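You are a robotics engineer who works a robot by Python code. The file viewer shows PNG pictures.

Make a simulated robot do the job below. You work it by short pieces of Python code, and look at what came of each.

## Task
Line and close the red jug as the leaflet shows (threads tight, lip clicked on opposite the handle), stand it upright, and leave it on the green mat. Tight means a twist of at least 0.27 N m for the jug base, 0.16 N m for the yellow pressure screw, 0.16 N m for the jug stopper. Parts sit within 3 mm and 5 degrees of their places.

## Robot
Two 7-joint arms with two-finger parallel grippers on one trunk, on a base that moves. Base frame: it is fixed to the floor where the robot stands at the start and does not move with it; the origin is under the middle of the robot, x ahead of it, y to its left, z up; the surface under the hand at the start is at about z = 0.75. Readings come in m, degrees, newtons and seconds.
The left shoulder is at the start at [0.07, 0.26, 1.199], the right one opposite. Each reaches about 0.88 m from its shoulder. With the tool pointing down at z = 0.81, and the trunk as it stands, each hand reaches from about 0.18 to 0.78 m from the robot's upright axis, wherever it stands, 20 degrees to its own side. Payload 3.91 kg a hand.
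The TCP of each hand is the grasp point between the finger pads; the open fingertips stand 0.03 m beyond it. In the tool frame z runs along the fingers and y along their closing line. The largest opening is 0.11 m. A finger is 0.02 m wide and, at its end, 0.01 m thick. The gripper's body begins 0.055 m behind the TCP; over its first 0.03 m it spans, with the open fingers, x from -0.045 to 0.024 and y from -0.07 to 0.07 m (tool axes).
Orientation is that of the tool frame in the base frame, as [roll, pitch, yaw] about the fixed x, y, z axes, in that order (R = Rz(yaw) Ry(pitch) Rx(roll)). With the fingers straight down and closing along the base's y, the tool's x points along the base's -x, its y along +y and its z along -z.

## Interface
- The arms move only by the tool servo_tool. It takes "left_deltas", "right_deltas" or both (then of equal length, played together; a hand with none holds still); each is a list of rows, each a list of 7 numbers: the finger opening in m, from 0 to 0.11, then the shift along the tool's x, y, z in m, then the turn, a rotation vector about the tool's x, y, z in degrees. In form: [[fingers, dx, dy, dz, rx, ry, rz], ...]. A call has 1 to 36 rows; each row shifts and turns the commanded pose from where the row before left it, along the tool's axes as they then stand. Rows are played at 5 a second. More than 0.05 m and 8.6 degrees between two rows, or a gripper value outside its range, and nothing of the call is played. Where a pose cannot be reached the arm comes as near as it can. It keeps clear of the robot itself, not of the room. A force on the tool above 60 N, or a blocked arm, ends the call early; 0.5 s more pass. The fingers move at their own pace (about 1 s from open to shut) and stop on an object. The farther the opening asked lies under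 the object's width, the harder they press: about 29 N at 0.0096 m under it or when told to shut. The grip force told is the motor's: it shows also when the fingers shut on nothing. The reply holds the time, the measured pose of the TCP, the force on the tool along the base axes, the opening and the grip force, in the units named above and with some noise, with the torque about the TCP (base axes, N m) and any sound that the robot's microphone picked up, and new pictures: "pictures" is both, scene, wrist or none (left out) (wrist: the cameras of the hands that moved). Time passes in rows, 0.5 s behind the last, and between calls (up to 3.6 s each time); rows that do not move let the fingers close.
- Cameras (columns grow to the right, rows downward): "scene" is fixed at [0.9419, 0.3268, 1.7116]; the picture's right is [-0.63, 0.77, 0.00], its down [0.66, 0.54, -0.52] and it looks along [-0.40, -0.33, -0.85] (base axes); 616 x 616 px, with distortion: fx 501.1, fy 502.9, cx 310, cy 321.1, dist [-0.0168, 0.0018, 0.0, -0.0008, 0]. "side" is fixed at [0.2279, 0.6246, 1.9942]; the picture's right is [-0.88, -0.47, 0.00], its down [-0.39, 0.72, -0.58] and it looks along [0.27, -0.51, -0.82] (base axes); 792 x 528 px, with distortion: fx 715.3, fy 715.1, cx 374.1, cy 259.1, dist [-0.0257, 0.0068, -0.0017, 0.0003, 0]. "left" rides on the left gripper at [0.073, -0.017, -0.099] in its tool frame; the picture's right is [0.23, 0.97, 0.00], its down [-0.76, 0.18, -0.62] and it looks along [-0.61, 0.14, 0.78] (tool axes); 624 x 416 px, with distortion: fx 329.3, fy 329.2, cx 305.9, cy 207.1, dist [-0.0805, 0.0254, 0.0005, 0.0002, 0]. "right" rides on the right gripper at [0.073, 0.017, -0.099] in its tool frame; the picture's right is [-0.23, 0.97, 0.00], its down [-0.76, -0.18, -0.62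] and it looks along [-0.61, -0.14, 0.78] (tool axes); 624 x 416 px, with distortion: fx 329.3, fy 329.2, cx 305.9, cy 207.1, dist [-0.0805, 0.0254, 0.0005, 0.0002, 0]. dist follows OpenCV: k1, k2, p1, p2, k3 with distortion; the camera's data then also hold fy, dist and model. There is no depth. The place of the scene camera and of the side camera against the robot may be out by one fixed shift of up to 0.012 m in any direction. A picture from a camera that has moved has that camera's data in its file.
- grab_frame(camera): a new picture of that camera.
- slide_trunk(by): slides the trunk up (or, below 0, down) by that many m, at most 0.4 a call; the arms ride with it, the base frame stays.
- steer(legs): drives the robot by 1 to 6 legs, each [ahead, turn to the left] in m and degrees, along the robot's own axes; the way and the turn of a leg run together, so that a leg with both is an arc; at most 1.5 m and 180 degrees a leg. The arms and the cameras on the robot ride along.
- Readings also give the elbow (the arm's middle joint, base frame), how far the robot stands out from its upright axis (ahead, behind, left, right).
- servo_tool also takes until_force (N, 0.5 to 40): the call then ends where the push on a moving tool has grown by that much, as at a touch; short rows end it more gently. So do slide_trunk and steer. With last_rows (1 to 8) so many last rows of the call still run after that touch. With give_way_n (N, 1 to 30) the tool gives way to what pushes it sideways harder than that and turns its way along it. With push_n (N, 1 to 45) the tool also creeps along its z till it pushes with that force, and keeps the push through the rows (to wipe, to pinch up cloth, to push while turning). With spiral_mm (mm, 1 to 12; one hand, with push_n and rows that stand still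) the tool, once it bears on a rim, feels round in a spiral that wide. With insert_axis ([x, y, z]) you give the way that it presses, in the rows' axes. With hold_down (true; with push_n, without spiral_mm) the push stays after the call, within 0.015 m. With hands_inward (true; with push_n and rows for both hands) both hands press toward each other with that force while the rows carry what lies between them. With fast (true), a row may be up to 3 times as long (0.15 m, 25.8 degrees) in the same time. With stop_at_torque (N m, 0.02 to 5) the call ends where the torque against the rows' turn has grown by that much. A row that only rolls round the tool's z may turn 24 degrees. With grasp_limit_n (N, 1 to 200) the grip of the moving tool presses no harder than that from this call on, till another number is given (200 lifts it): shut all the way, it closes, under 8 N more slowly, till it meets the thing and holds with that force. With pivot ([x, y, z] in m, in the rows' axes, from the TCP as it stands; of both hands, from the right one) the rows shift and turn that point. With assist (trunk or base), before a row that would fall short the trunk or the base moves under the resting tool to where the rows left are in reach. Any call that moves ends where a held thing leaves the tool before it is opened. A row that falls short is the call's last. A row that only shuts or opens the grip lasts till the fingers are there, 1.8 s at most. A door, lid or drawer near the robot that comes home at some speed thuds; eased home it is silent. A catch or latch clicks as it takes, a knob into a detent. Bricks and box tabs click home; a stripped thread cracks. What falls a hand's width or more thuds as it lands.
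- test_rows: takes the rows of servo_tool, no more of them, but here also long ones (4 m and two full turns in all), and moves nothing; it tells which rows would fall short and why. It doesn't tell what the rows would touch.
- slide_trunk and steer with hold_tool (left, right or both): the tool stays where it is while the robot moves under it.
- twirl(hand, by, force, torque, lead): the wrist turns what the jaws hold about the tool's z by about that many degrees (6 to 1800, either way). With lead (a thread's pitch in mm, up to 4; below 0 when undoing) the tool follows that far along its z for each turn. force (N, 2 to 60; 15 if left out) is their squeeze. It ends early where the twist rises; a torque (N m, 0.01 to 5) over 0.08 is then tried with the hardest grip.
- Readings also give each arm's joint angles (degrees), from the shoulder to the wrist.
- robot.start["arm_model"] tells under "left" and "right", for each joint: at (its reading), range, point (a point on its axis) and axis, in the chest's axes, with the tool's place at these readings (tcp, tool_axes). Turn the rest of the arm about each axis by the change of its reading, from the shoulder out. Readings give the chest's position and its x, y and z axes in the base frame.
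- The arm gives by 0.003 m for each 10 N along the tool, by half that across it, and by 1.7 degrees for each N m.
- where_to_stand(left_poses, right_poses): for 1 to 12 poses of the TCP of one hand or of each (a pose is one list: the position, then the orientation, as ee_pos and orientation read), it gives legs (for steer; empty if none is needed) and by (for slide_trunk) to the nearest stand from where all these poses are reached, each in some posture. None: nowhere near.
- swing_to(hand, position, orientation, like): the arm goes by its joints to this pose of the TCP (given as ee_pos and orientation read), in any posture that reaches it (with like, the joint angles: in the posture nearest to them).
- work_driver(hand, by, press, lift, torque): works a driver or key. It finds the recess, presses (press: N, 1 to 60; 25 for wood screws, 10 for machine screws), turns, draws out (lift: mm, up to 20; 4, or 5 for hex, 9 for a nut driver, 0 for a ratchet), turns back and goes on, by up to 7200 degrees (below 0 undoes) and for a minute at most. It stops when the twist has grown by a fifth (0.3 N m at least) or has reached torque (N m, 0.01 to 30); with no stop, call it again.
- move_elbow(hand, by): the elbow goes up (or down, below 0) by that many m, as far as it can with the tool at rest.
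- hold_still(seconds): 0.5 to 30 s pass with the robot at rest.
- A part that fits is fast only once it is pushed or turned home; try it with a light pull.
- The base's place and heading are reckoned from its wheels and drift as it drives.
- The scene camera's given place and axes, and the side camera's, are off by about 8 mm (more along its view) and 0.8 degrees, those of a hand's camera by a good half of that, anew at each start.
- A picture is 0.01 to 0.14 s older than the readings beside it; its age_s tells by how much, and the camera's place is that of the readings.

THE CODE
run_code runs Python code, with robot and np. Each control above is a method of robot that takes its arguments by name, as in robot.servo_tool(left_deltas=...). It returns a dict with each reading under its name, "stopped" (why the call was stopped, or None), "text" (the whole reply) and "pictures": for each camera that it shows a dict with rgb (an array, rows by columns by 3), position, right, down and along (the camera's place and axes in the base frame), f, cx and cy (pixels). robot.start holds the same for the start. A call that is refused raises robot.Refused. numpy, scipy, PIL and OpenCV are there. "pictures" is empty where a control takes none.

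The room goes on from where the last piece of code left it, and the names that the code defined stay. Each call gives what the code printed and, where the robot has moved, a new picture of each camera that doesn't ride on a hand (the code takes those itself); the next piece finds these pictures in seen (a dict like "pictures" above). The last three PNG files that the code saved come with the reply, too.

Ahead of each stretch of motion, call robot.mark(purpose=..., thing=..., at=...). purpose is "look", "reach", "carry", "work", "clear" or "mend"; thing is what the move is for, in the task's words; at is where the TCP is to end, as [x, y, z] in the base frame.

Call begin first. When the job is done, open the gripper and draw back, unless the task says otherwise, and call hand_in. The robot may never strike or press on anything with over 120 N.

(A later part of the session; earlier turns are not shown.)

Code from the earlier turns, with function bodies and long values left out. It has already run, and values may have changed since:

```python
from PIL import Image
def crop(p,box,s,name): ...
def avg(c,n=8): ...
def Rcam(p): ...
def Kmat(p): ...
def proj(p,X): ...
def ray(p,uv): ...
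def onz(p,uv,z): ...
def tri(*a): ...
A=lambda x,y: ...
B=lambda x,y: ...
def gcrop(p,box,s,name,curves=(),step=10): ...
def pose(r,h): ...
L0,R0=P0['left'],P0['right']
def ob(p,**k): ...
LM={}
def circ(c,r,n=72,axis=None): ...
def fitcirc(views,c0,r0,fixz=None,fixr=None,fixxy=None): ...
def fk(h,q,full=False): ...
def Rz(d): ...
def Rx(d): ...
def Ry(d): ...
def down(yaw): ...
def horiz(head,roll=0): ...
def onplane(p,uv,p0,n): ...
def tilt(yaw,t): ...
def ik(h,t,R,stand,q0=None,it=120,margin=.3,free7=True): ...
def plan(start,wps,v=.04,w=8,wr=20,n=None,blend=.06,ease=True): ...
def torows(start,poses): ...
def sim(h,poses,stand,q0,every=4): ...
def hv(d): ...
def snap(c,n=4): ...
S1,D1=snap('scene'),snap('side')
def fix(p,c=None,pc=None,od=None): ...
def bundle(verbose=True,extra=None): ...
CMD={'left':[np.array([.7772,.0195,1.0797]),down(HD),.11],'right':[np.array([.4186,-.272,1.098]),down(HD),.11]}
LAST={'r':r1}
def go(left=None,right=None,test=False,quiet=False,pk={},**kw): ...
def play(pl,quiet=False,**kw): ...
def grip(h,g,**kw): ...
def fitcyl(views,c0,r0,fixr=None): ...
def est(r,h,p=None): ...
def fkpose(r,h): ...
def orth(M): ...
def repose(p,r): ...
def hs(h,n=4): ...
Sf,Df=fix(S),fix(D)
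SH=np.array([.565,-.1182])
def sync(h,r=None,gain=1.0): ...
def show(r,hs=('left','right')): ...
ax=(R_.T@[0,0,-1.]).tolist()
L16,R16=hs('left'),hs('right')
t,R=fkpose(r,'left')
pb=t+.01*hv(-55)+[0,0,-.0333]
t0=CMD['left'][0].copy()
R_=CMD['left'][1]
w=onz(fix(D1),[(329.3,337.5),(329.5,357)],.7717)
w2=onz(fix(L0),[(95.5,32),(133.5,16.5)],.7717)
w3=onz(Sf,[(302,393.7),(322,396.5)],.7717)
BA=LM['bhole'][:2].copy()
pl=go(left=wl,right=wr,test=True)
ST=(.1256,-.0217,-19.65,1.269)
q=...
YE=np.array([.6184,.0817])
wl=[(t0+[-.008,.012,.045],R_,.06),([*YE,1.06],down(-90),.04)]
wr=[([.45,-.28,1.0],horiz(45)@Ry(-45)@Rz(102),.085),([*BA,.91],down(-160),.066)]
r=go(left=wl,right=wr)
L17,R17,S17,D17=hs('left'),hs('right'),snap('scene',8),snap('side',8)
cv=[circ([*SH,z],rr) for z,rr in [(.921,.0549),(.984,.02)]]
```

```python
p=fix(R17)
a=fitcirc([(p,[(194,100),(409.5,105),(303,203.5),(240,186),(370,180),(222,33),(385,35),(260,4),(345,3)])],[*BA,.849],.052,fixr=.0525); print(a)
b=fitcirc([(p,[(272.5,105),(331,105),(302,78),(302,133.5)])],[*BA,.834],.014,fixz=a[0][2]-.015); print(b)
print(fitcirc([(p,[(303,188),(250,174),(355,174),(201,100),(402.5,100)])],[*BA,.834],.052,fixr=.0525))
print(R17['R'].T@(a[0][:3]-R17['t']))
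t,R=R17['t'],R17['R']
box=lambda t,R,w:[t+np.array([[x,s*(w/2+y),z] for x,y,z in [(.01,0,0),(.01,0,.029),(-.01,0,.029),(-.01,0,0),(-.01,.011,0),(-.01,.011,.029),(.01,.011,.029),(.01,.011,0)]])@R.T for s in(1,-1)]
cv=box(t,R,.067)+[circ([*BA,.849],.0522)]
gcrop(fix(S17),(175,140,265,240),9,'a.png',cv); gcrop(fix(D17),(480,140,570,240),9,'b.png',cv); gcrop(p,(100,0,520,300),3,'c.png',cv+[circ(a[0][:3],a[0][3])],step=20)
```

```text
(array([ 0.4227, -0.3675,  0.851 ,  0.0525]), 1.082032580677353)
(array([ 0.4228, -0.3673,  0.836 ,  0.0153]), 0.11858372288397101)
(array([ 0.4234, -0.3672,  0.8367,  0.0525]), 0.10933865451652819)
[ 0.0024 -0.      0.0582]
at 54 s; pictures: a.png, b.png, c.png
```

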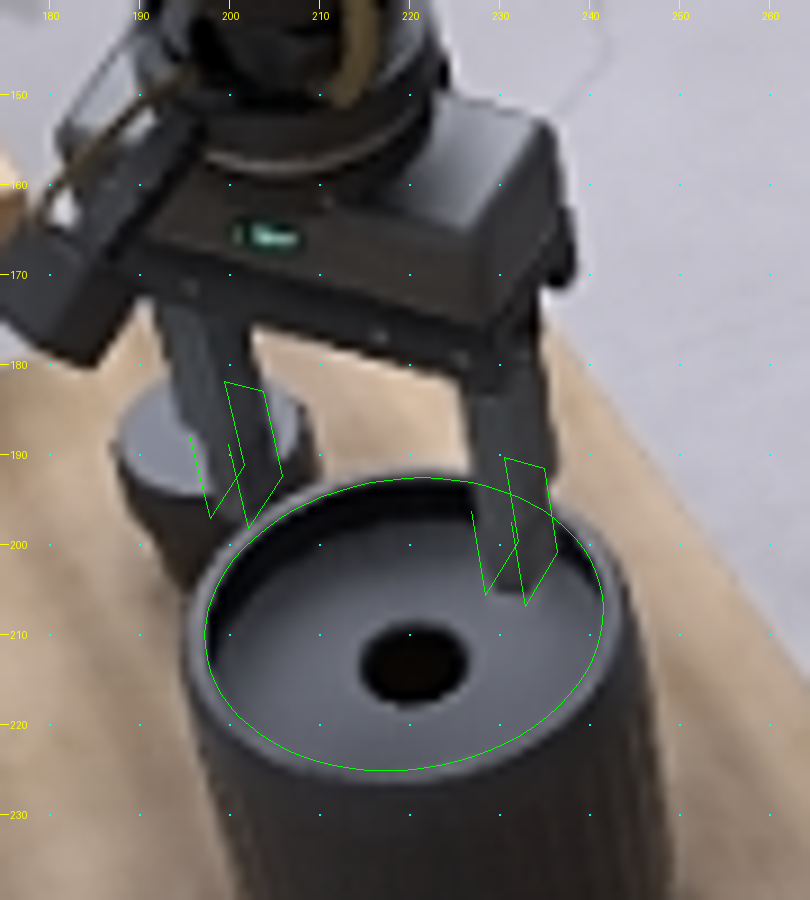

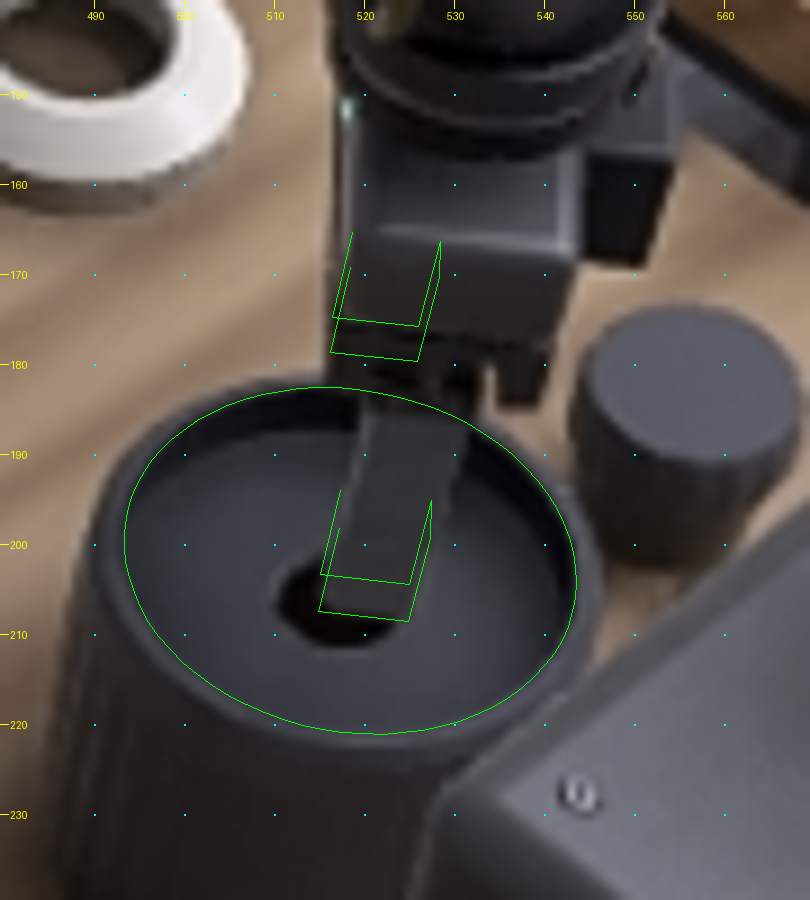

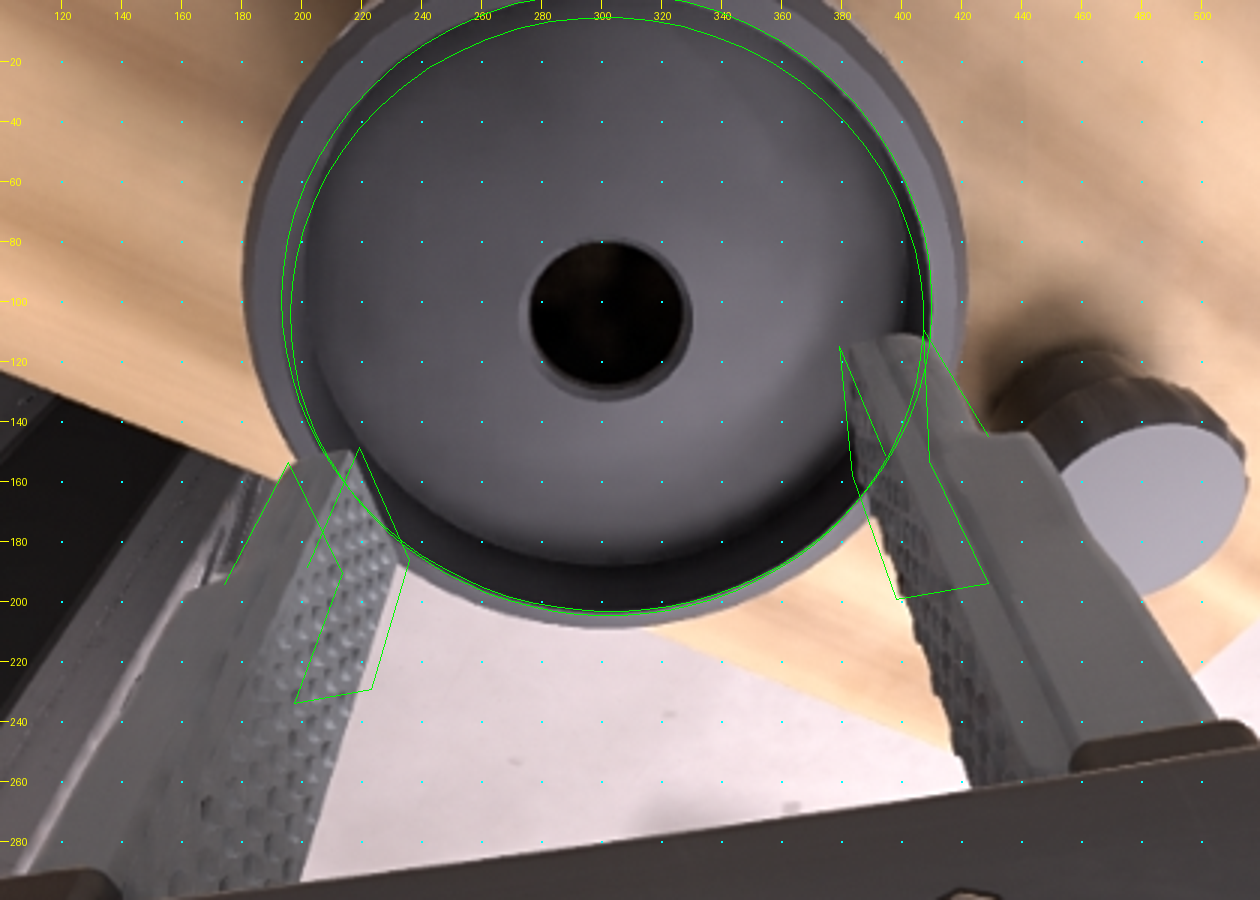

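```python
sync('right'); BAf=np.array([.423,-.3674])
pl=plan(CMD['right'],[(np.array([*BAf,.89]),down(-160),.0672),(np.array([*BAf,.862]),down(-160),.0672)],v=.005,ease=False)
r=play({'right':pl},until_force=3)
R18=hs('right')
r=grip('right',.1,grasp_limit_n=200)
R19=hs('right'); Image.fromarray(np.vstack([R18['rgb'][:300],R19['rgb'][:300]])).resize((1248,1200),Image.BICUBIC).save('a.png')
```

```text
t 57.2 stopped: stopped in row 10 (right hand): the force on the tool changed by as much as was asked; the commanded pose now lies on the row's line, as far along as the tool got
right [ 0.4231 -0.3682  0.8624] err mm [ 0.1 -0.8  0.4] read [ 0.7 -0.6  1.9] deg [ 0.3 -0.   0. ] F [-0.1, 0.4, -0.1] M [-0.04, -0.01, 0.03] w 0.0672 grip 0.2 q [83.7, 33.2, -114.8, 120.1, -67.3, -18.3, -45.4]
  > right joints allow a turn about the tool's z of: [220.0, -130.0]
  > stopped in row 10 (right hand): the force on the tool changed by as much as was asked; the commanded pose now lies on the row's line, as far along as the tool got
t 62.4 stopped: None
right [ 0.424  -0.3678  0.863 ] err mm [0.8 0.3 0.3] read [0.7 0.1 1.4] deg [-0.1 -0.  -0. ] F [0.4, 0.3, 0.3] M [0.02, -0.07, -0.03] w 0.0872 grip 0.0 q [83.8, 33.1, -114.8, 120.1, -67.3, -18.3, -45.3]
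  > left_mean force: [0.0, 0.03, 0.08]
  > right_mean force: [0.17, 0.12, 0.93]
  > right joints allow a turn about the tool's z of: [220.0, -130.0]
at 64 s; pictures: scene, side, a.png
```

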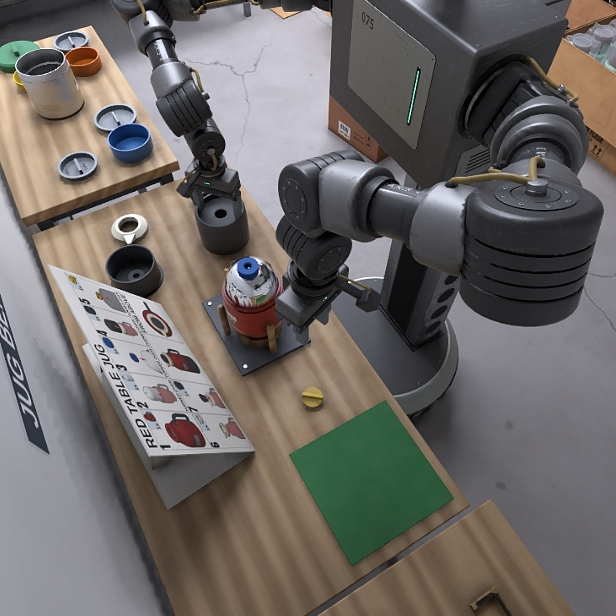

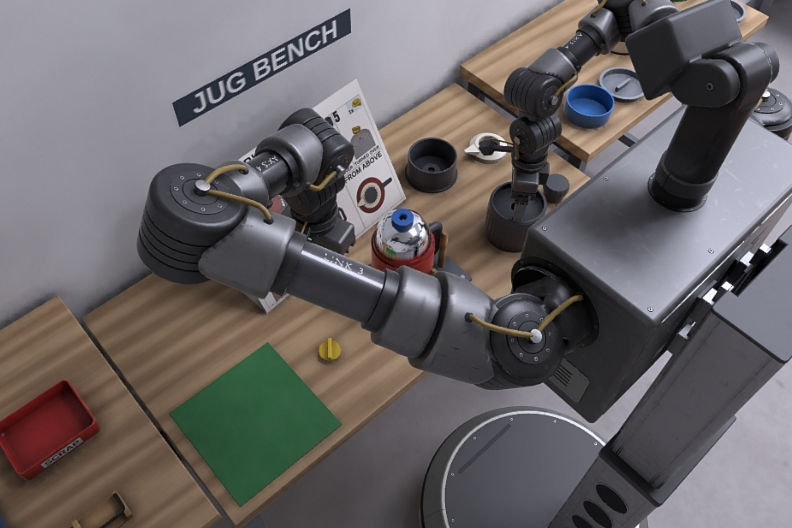

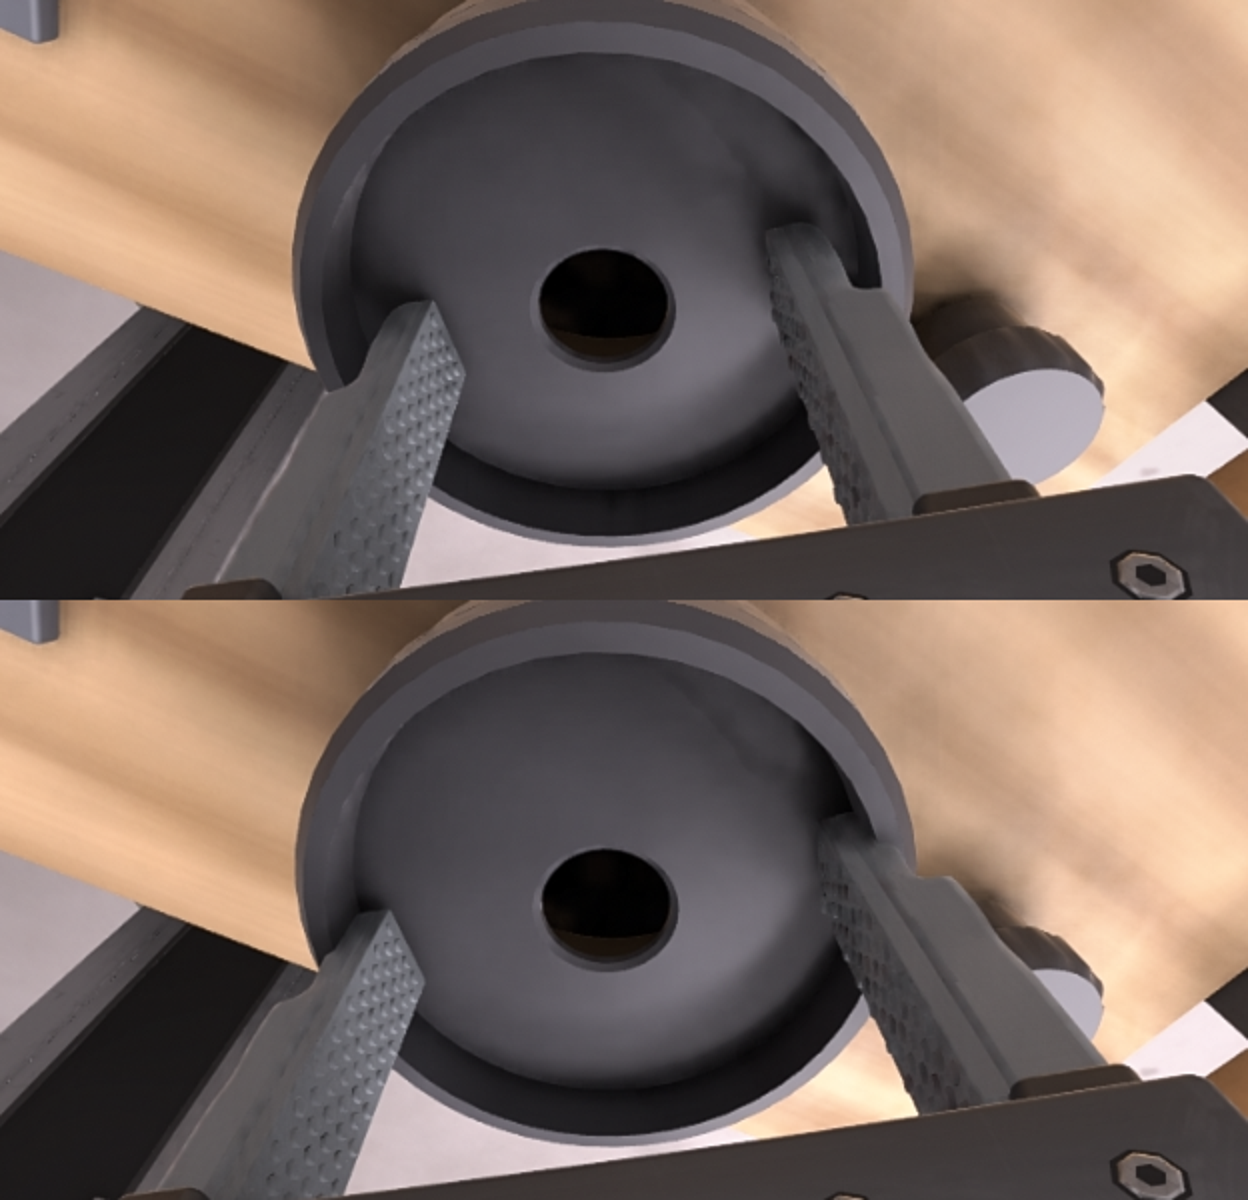

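```python
robot.mark(purpose='carry',thing='jug base',at=[float(SH[0]),float(SH[1]),1.035])
sync('right',gain=.5)
r=go(right=[(CMD['right'][0]+[0,0,.02],down(-160),.1)],pk=dict(v=.012))
R20=hs('right'); Image.fromarray(np.vstack([R19['rgb'][:300],R20['rgb'][:300]])).resize((1248,1200),Image.BICUBIC).save('a.png')
```

```text
t 65.3 stopped: None
right [ 0.4246 -0.3682  0.8829] err mm [ 1.  -0.2 -0.1] read [-0.9  0.5  1.2] deg [-0.4 -0.1 -0. ] F [1.0, -0.1, -0.3] M [0.04, 0.01, -0.01] w 0.0872 grip 0.0 q [86.3, 32.9, -114.0, 122.5, -69.6, -16.6, -42.3]
  > right joints allow a turn about the tool's z of: [210.0, -130.0]
at 67 s; pictures: scene, side, a.png
```

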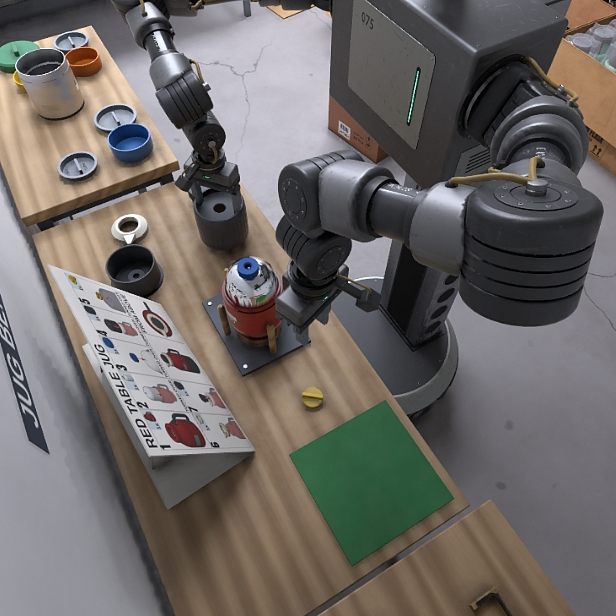

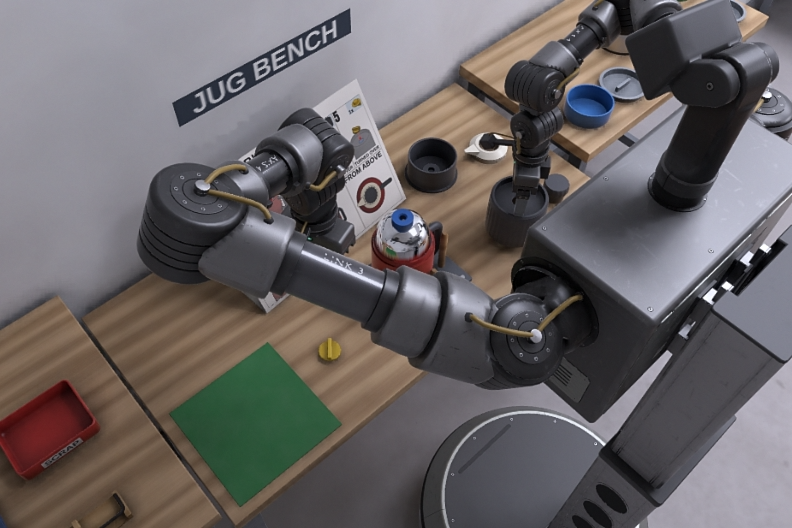

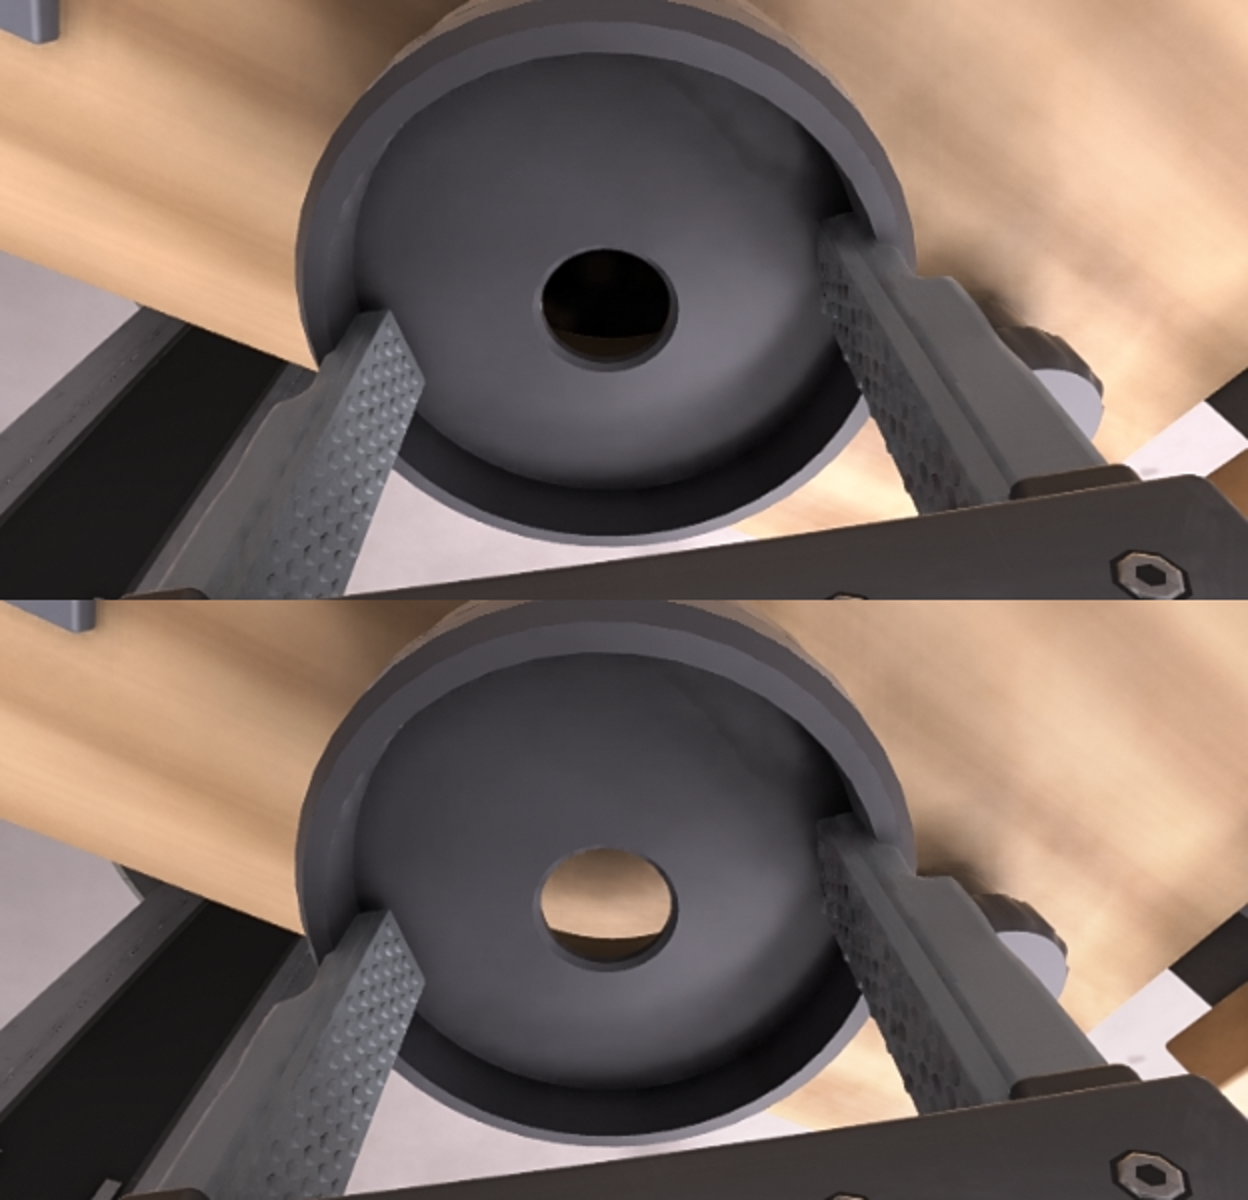

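```python
wr=[([.435,-.35,1.03],down(-118),.1),([.50,-.225,1.122],down(-65),.1),([*SH,1.125],down(-30),.1),([*SH,1.09],down(-28),.1),([*SH,1.046],down(-28),.1)]
pl=go(right=wr,test=True,pk=dict(v=.026))
for t,R,g_ in pl['right'][-12:]: print((t-[*SH,.1125]).round(4))
```

```text
23 rows every row is in reach
[-0.0823 -0.14    0.9848]
[-0.0724 -0.1216  0.9968]
[-0.0617 -0.1022  1.0053]
[-0.0496 -0.0817  1.0093]
[-0.0369 -0.0606  1.0107]
[-0.0241 -0.0396  1.011 ]
[-0.0125 -0.0206  1.0088]
[-0.0044 -0.0073  0.9998]
[-0.0009 -0.0015  0.9817]
[-0.0001 -0.0002  0.9583]
[-0.     -0.      0.9397]
[0.     0.     0.9335]
at 69 s; pictures: scene, side
```

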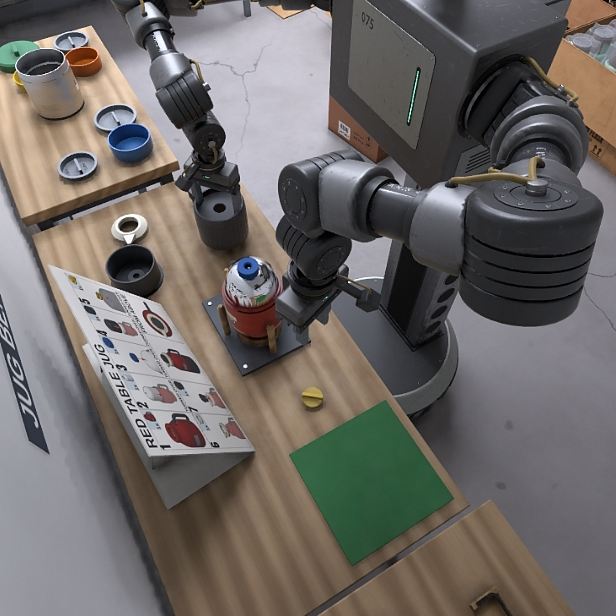

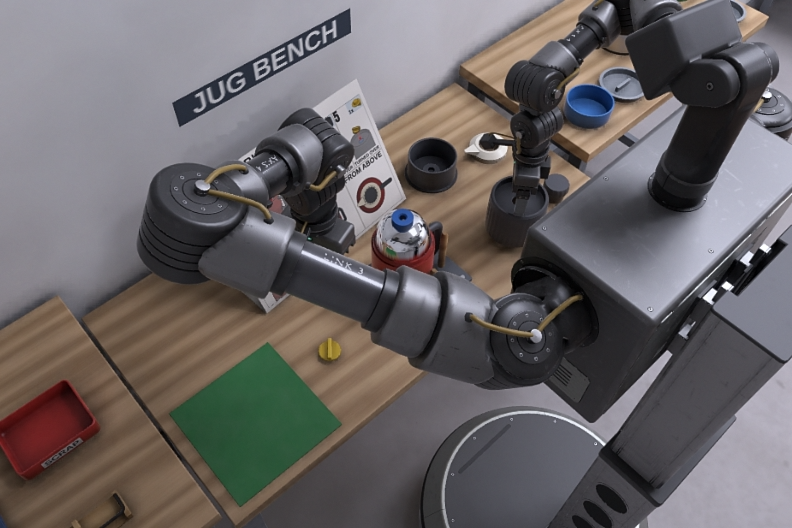

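```python
wr[-1]=([*SH,1.07],down(-28),.1)
r=go(right=wr,pk=dict(v=.026))
L21,R21,S21,D21=hs('left'),hs('right'),snap('scene',8),snap('side',8)
t,R=fkpose(r,'right')
def basecv(t): return [circ(t-[0,0,.1125],.06),circ(t-[0,0,.0135],.0522),circ([*SH,.921],.0549),circ([*SH,.910],.0594)]
cv=basecv(t)
gcrop(fix(S21),(200,190,300,330),7,'a.png',cv); gcrop(fix(D21),(355,150,455,290),7,'b.png',cv); gcrop(fix(R21),(0,0,624,330),2,'c.png',cv+[LM[n][None] for n in('p1','p2','p4','p5','s1','s2','s3','s4')],step=20)
```

```text
t 75.6 stopped: None
right [ 0.5658 -0.1175  1.0683] err mm [ 0.8  0.7 -1.7] read [ 0.3  0.9 -1.6] deg [-0.4  0.1 -0.4] F [0.3, -0.1, -0.7] M [0.03, 0.0, 0.0] w 0.0872 grip 0.1 q [115.4, -10.0, -110.9, 95.1, -62.8, 22.8, -155.4]
  > right joints allow a turn about the tool's z of: [330.0, -20.0]
at 83 s; pictures: scene, side, a.png, b.png, c.png
```

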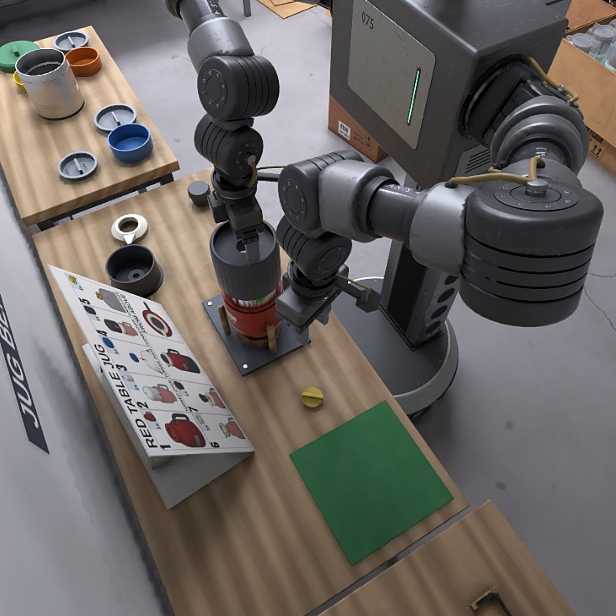

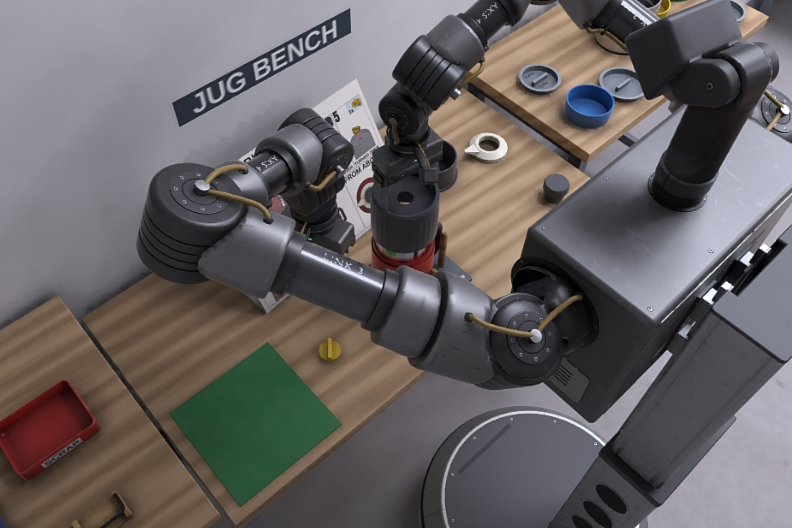

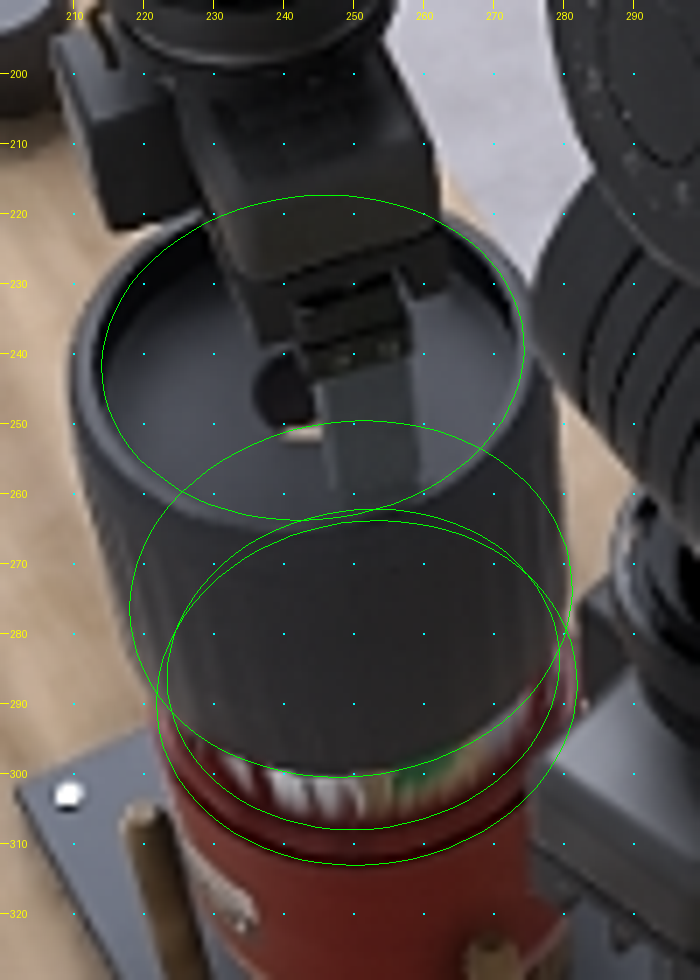

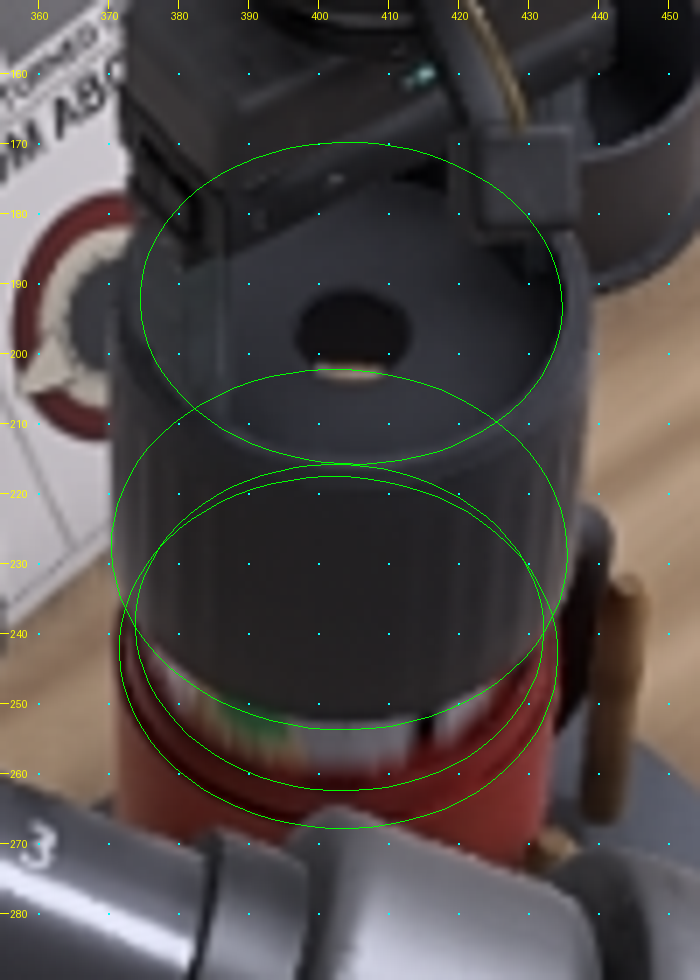

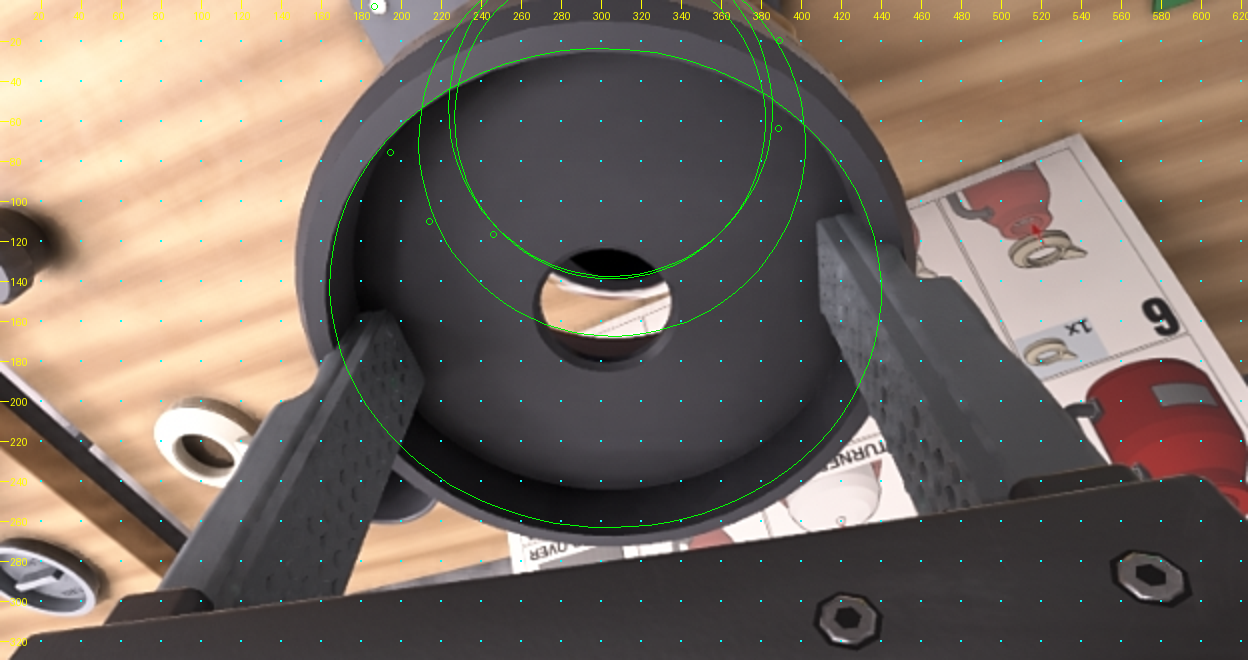

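```python
sync('right')
pl=plan(CMD['right'],[(np.array([.5655,-.1178,1.04]),down(-28),.1)],v=.005,ease=False)+[(np.array([.5655,-.1178,z]),down(-28),.1) for z in np.arange(1.038,1.0185,-.002)]
r=play({'right':pl},until_force=4)
L22,R22,S22,D22=hs('left'),hs('right'),snap('scene',8),snap('side',8)
t,R=fkpose(r,'right'); cv=basecv(t)[:2]
a=gcrop(fix(S22),(205,220,295,330),7,'a.png'); b=gcrop(fix(D22),(360,175,450,285),7,'b.png')
Image.fromarray(np.hstack([np.array(a),np.array(b)])).save('a.png'); gcrop(L22,(140,180,300,290),7,'b.png')
```

```text
t 88.3 stopped: stopped in row 14 (right hand): the force on the tool changed by as much as was asked; the commanded pose now lies on the row's line, as far along as the tool got
right [ 0.5655 -0.1167  1.0278] err mm [0.  1.1 7.8] read [-1.   2.1  7.4] deg [ 0.  -0.1  0.2] F [-0.4, 0.9, 0.5] M [-0.02, 0.1, 0.0] w 0.0872 grip 0.1 q [111.0, -10.7, -113.5, 95.1, -60.8, 18.1, -155.6]
  > right joints allow a turn about the tool's z of: [330.0, -20.0]
  > stopped in row 14 (right hand): the force on the tool changed by as much as was asked; the commanded pose now lies on the row's line, as far along as the tool got
at 96 s; pictures: scene, side, a.png, b.png
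```

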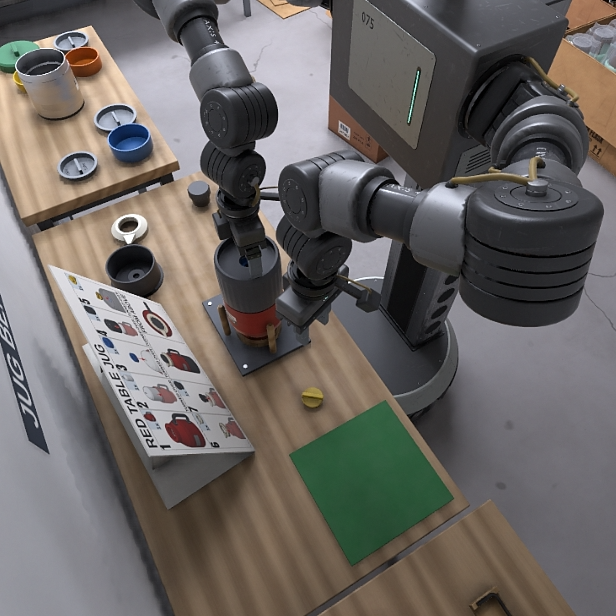

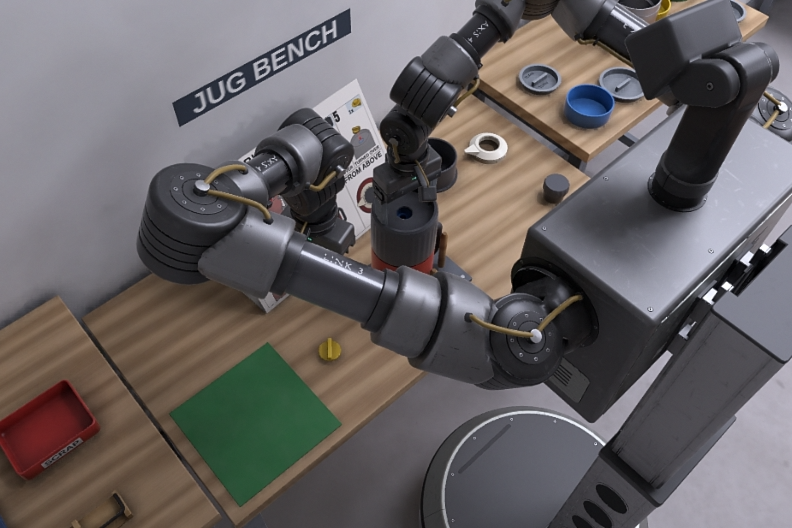

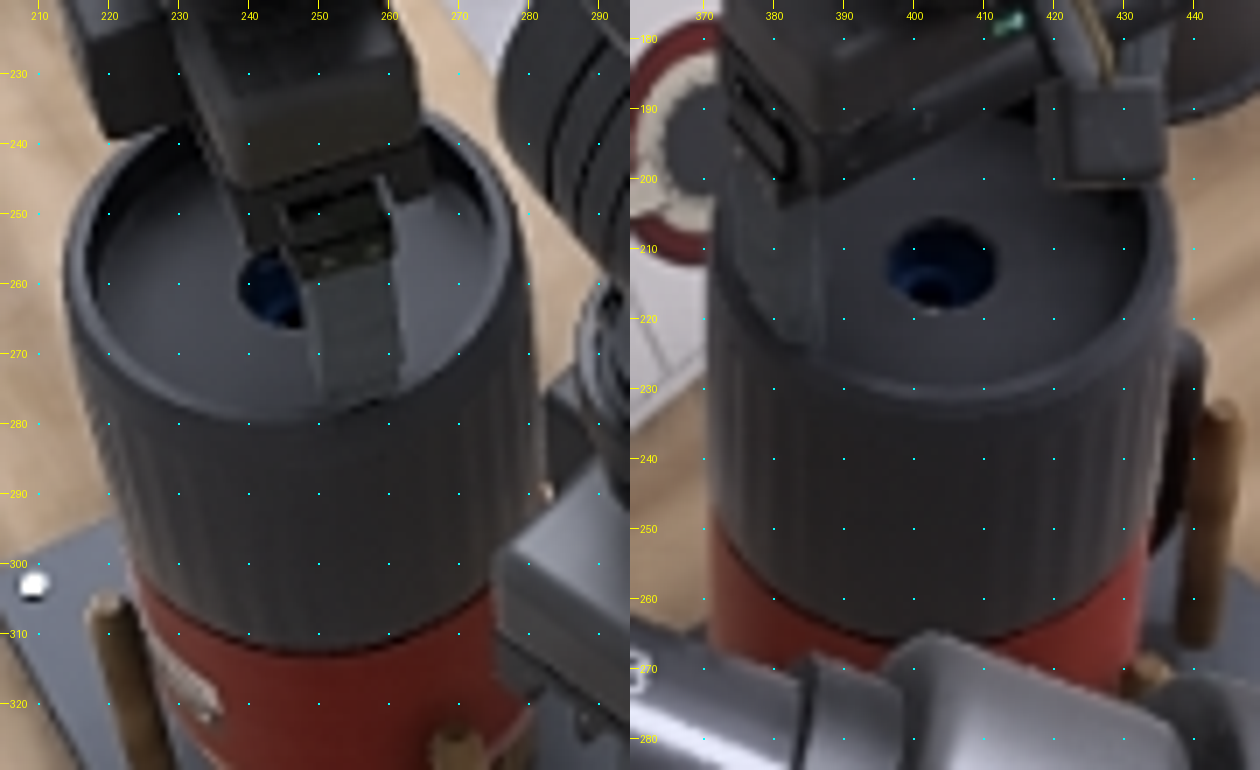

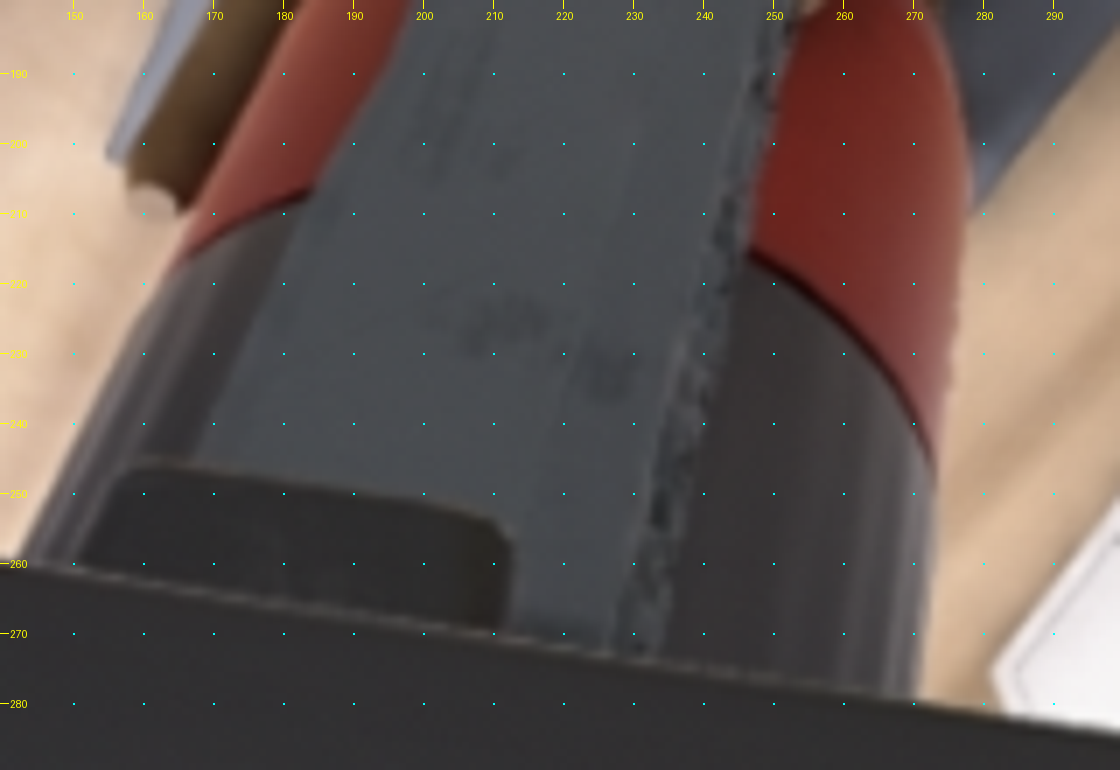

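```python
robot.mark(purpose='work',thing='jug base',at=[float(SH[0]),float(SH[1]),1.023])
def yawof(R): return np.degrees(np.arctan2(-R[1,0],-R[0,0]))
def turn(h,g,deg,step,**kw):
    n=int(np.ceil(abs(deg)/step)); r=robot.servo_tool(**{h+'_deltas':[[g,0,0,0,0,0,deg/n]]*n},**kw); LAST['r']=r
    t,R=fkpose(r,h); CMD[h][1]=down(yawof(R)); show(r,(h,)); print('yaw',yawof(R)); sync(h); CMD[h][2]=g; return r
r=turn('right',.1,220,11,push_n=5,stop_at_torque=.18)
R23=hs('right'); Image.fromarray(np.vstack([R22['rgb'][:300],R23['rgb'][:300]])).resize((1248,1200),Image.BICUBIC).save('a.png'); L23=hs('left'); gcrop(L23,(140,180,300,290),7,'b.png')
```

```text
t 100.5 stopped: None
right [ 0.5669 -0.1186  1.0258] err mm [ 1.6 -2.1 -1.9] read [ 0.8 -2.2 -1.7] deg [-0.1 -0.5  0. ] F [3.0, -1.4, 1.3] M [-0.04, -0.26, 0.06] w 0.0872 grip 0.0 q [96.6, -7.7, -94.1, 90.7, -84.9, 6.0, 56.8]
  > right joints allow a turn about the tool's z of: [110.0, -240.0]
yaw 111.987343486357
at 104 s; pictures: scene, side, a.png, b.png
```

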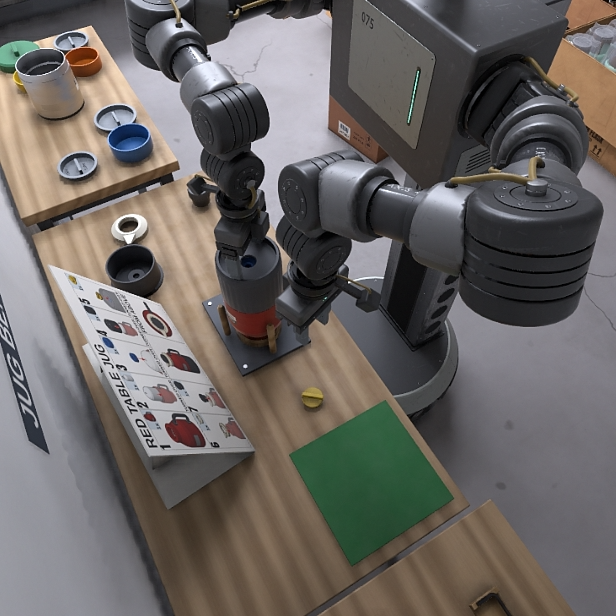

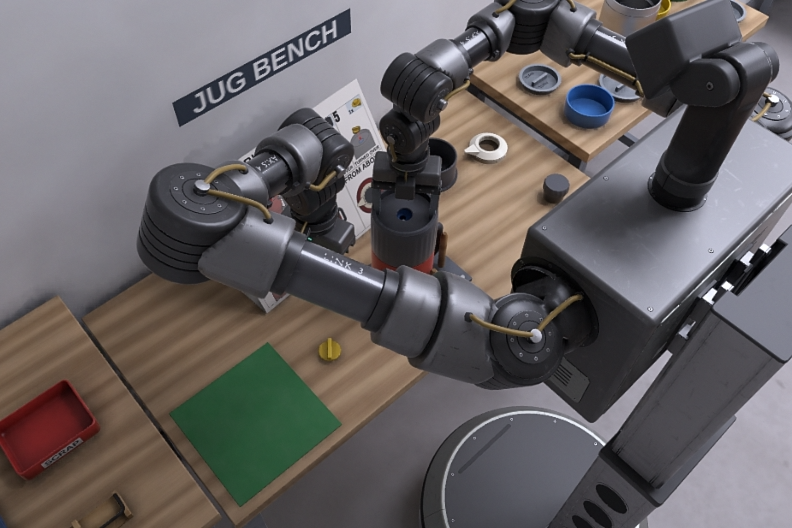

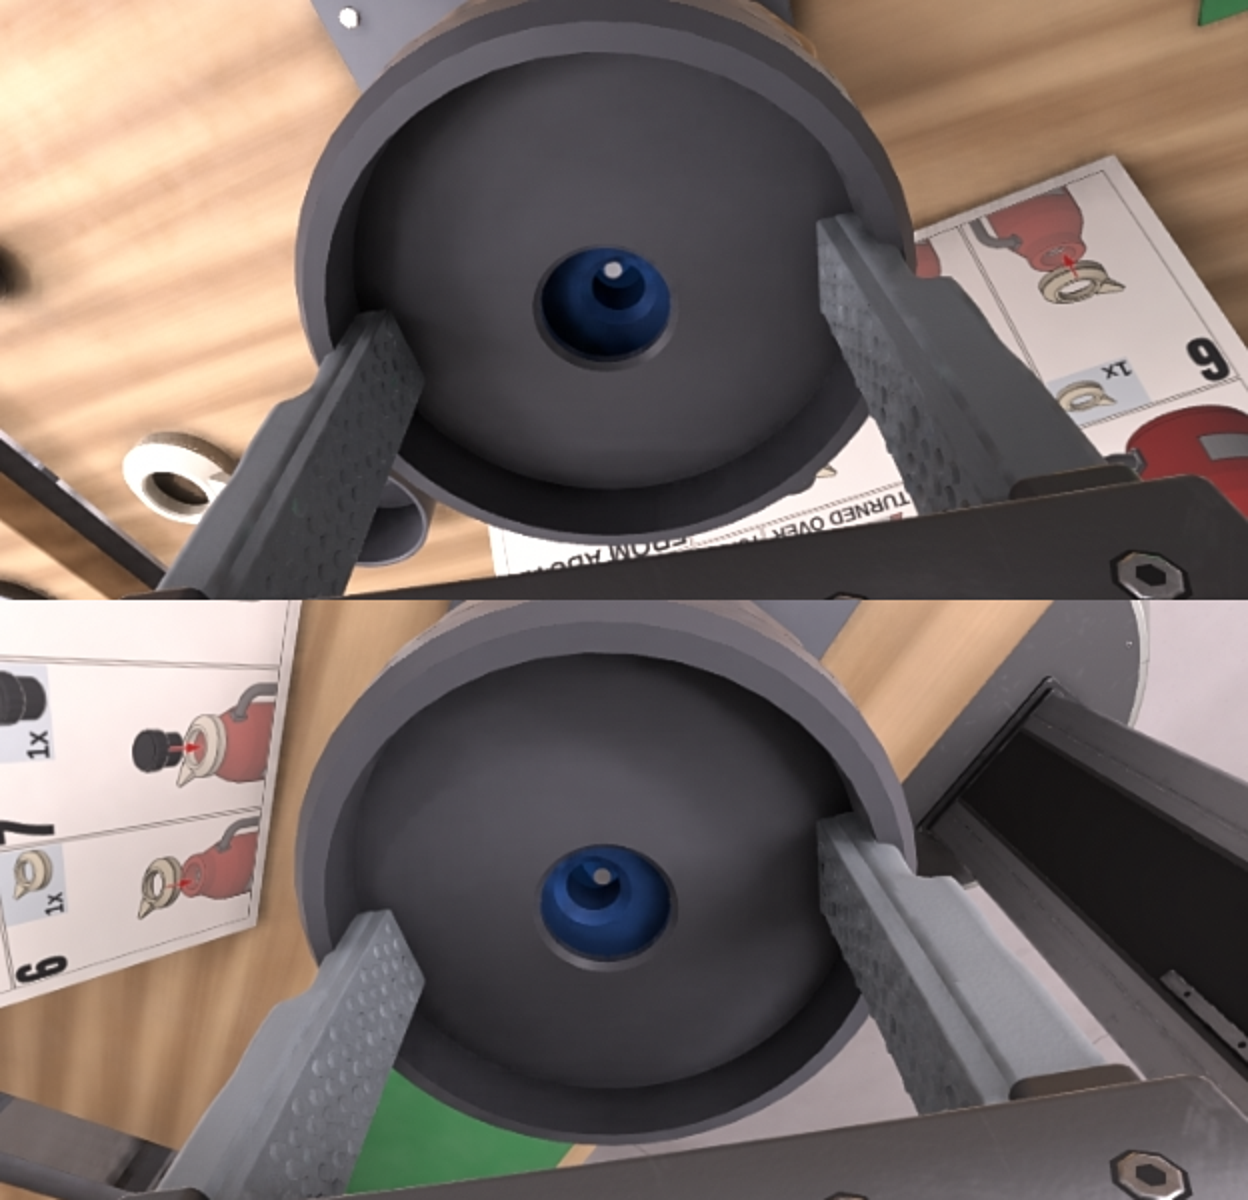

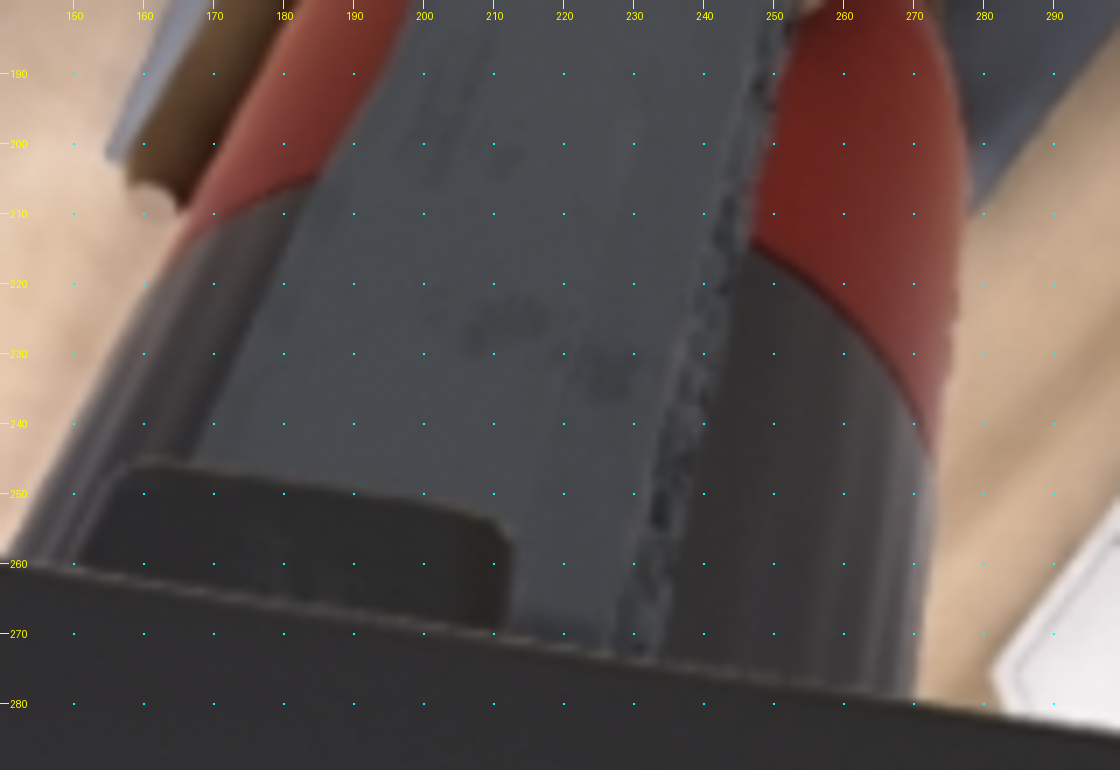

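```python
ims=[]
for p in (R22,R23):
    q=dict(p); q['rgb']=(255*(p['rgb']/255.)**.55).astype(np.uint8); ims.append(np.array(gcrop(q,(262,115,345,192),8,'a.png',step=5)))
Image.fromarray(np.hstack(ims)).save('a.png')
cv=[circ([*SH,.921],.0549),circ([*SH,.9845],.02),circ([*SH,.9845],.008)]
a=gcrop(fix(S17),(215,250,290,320),8,'c.png',cv); b=gcrop(fix(D17),(365,200,440,270),8,'c.png',cv)
Image.fromarray(np.hstack([np.array(a),np.array(b)])).save('c.png')
```

```text
at 104 s; pictures: a.png, c.png
```

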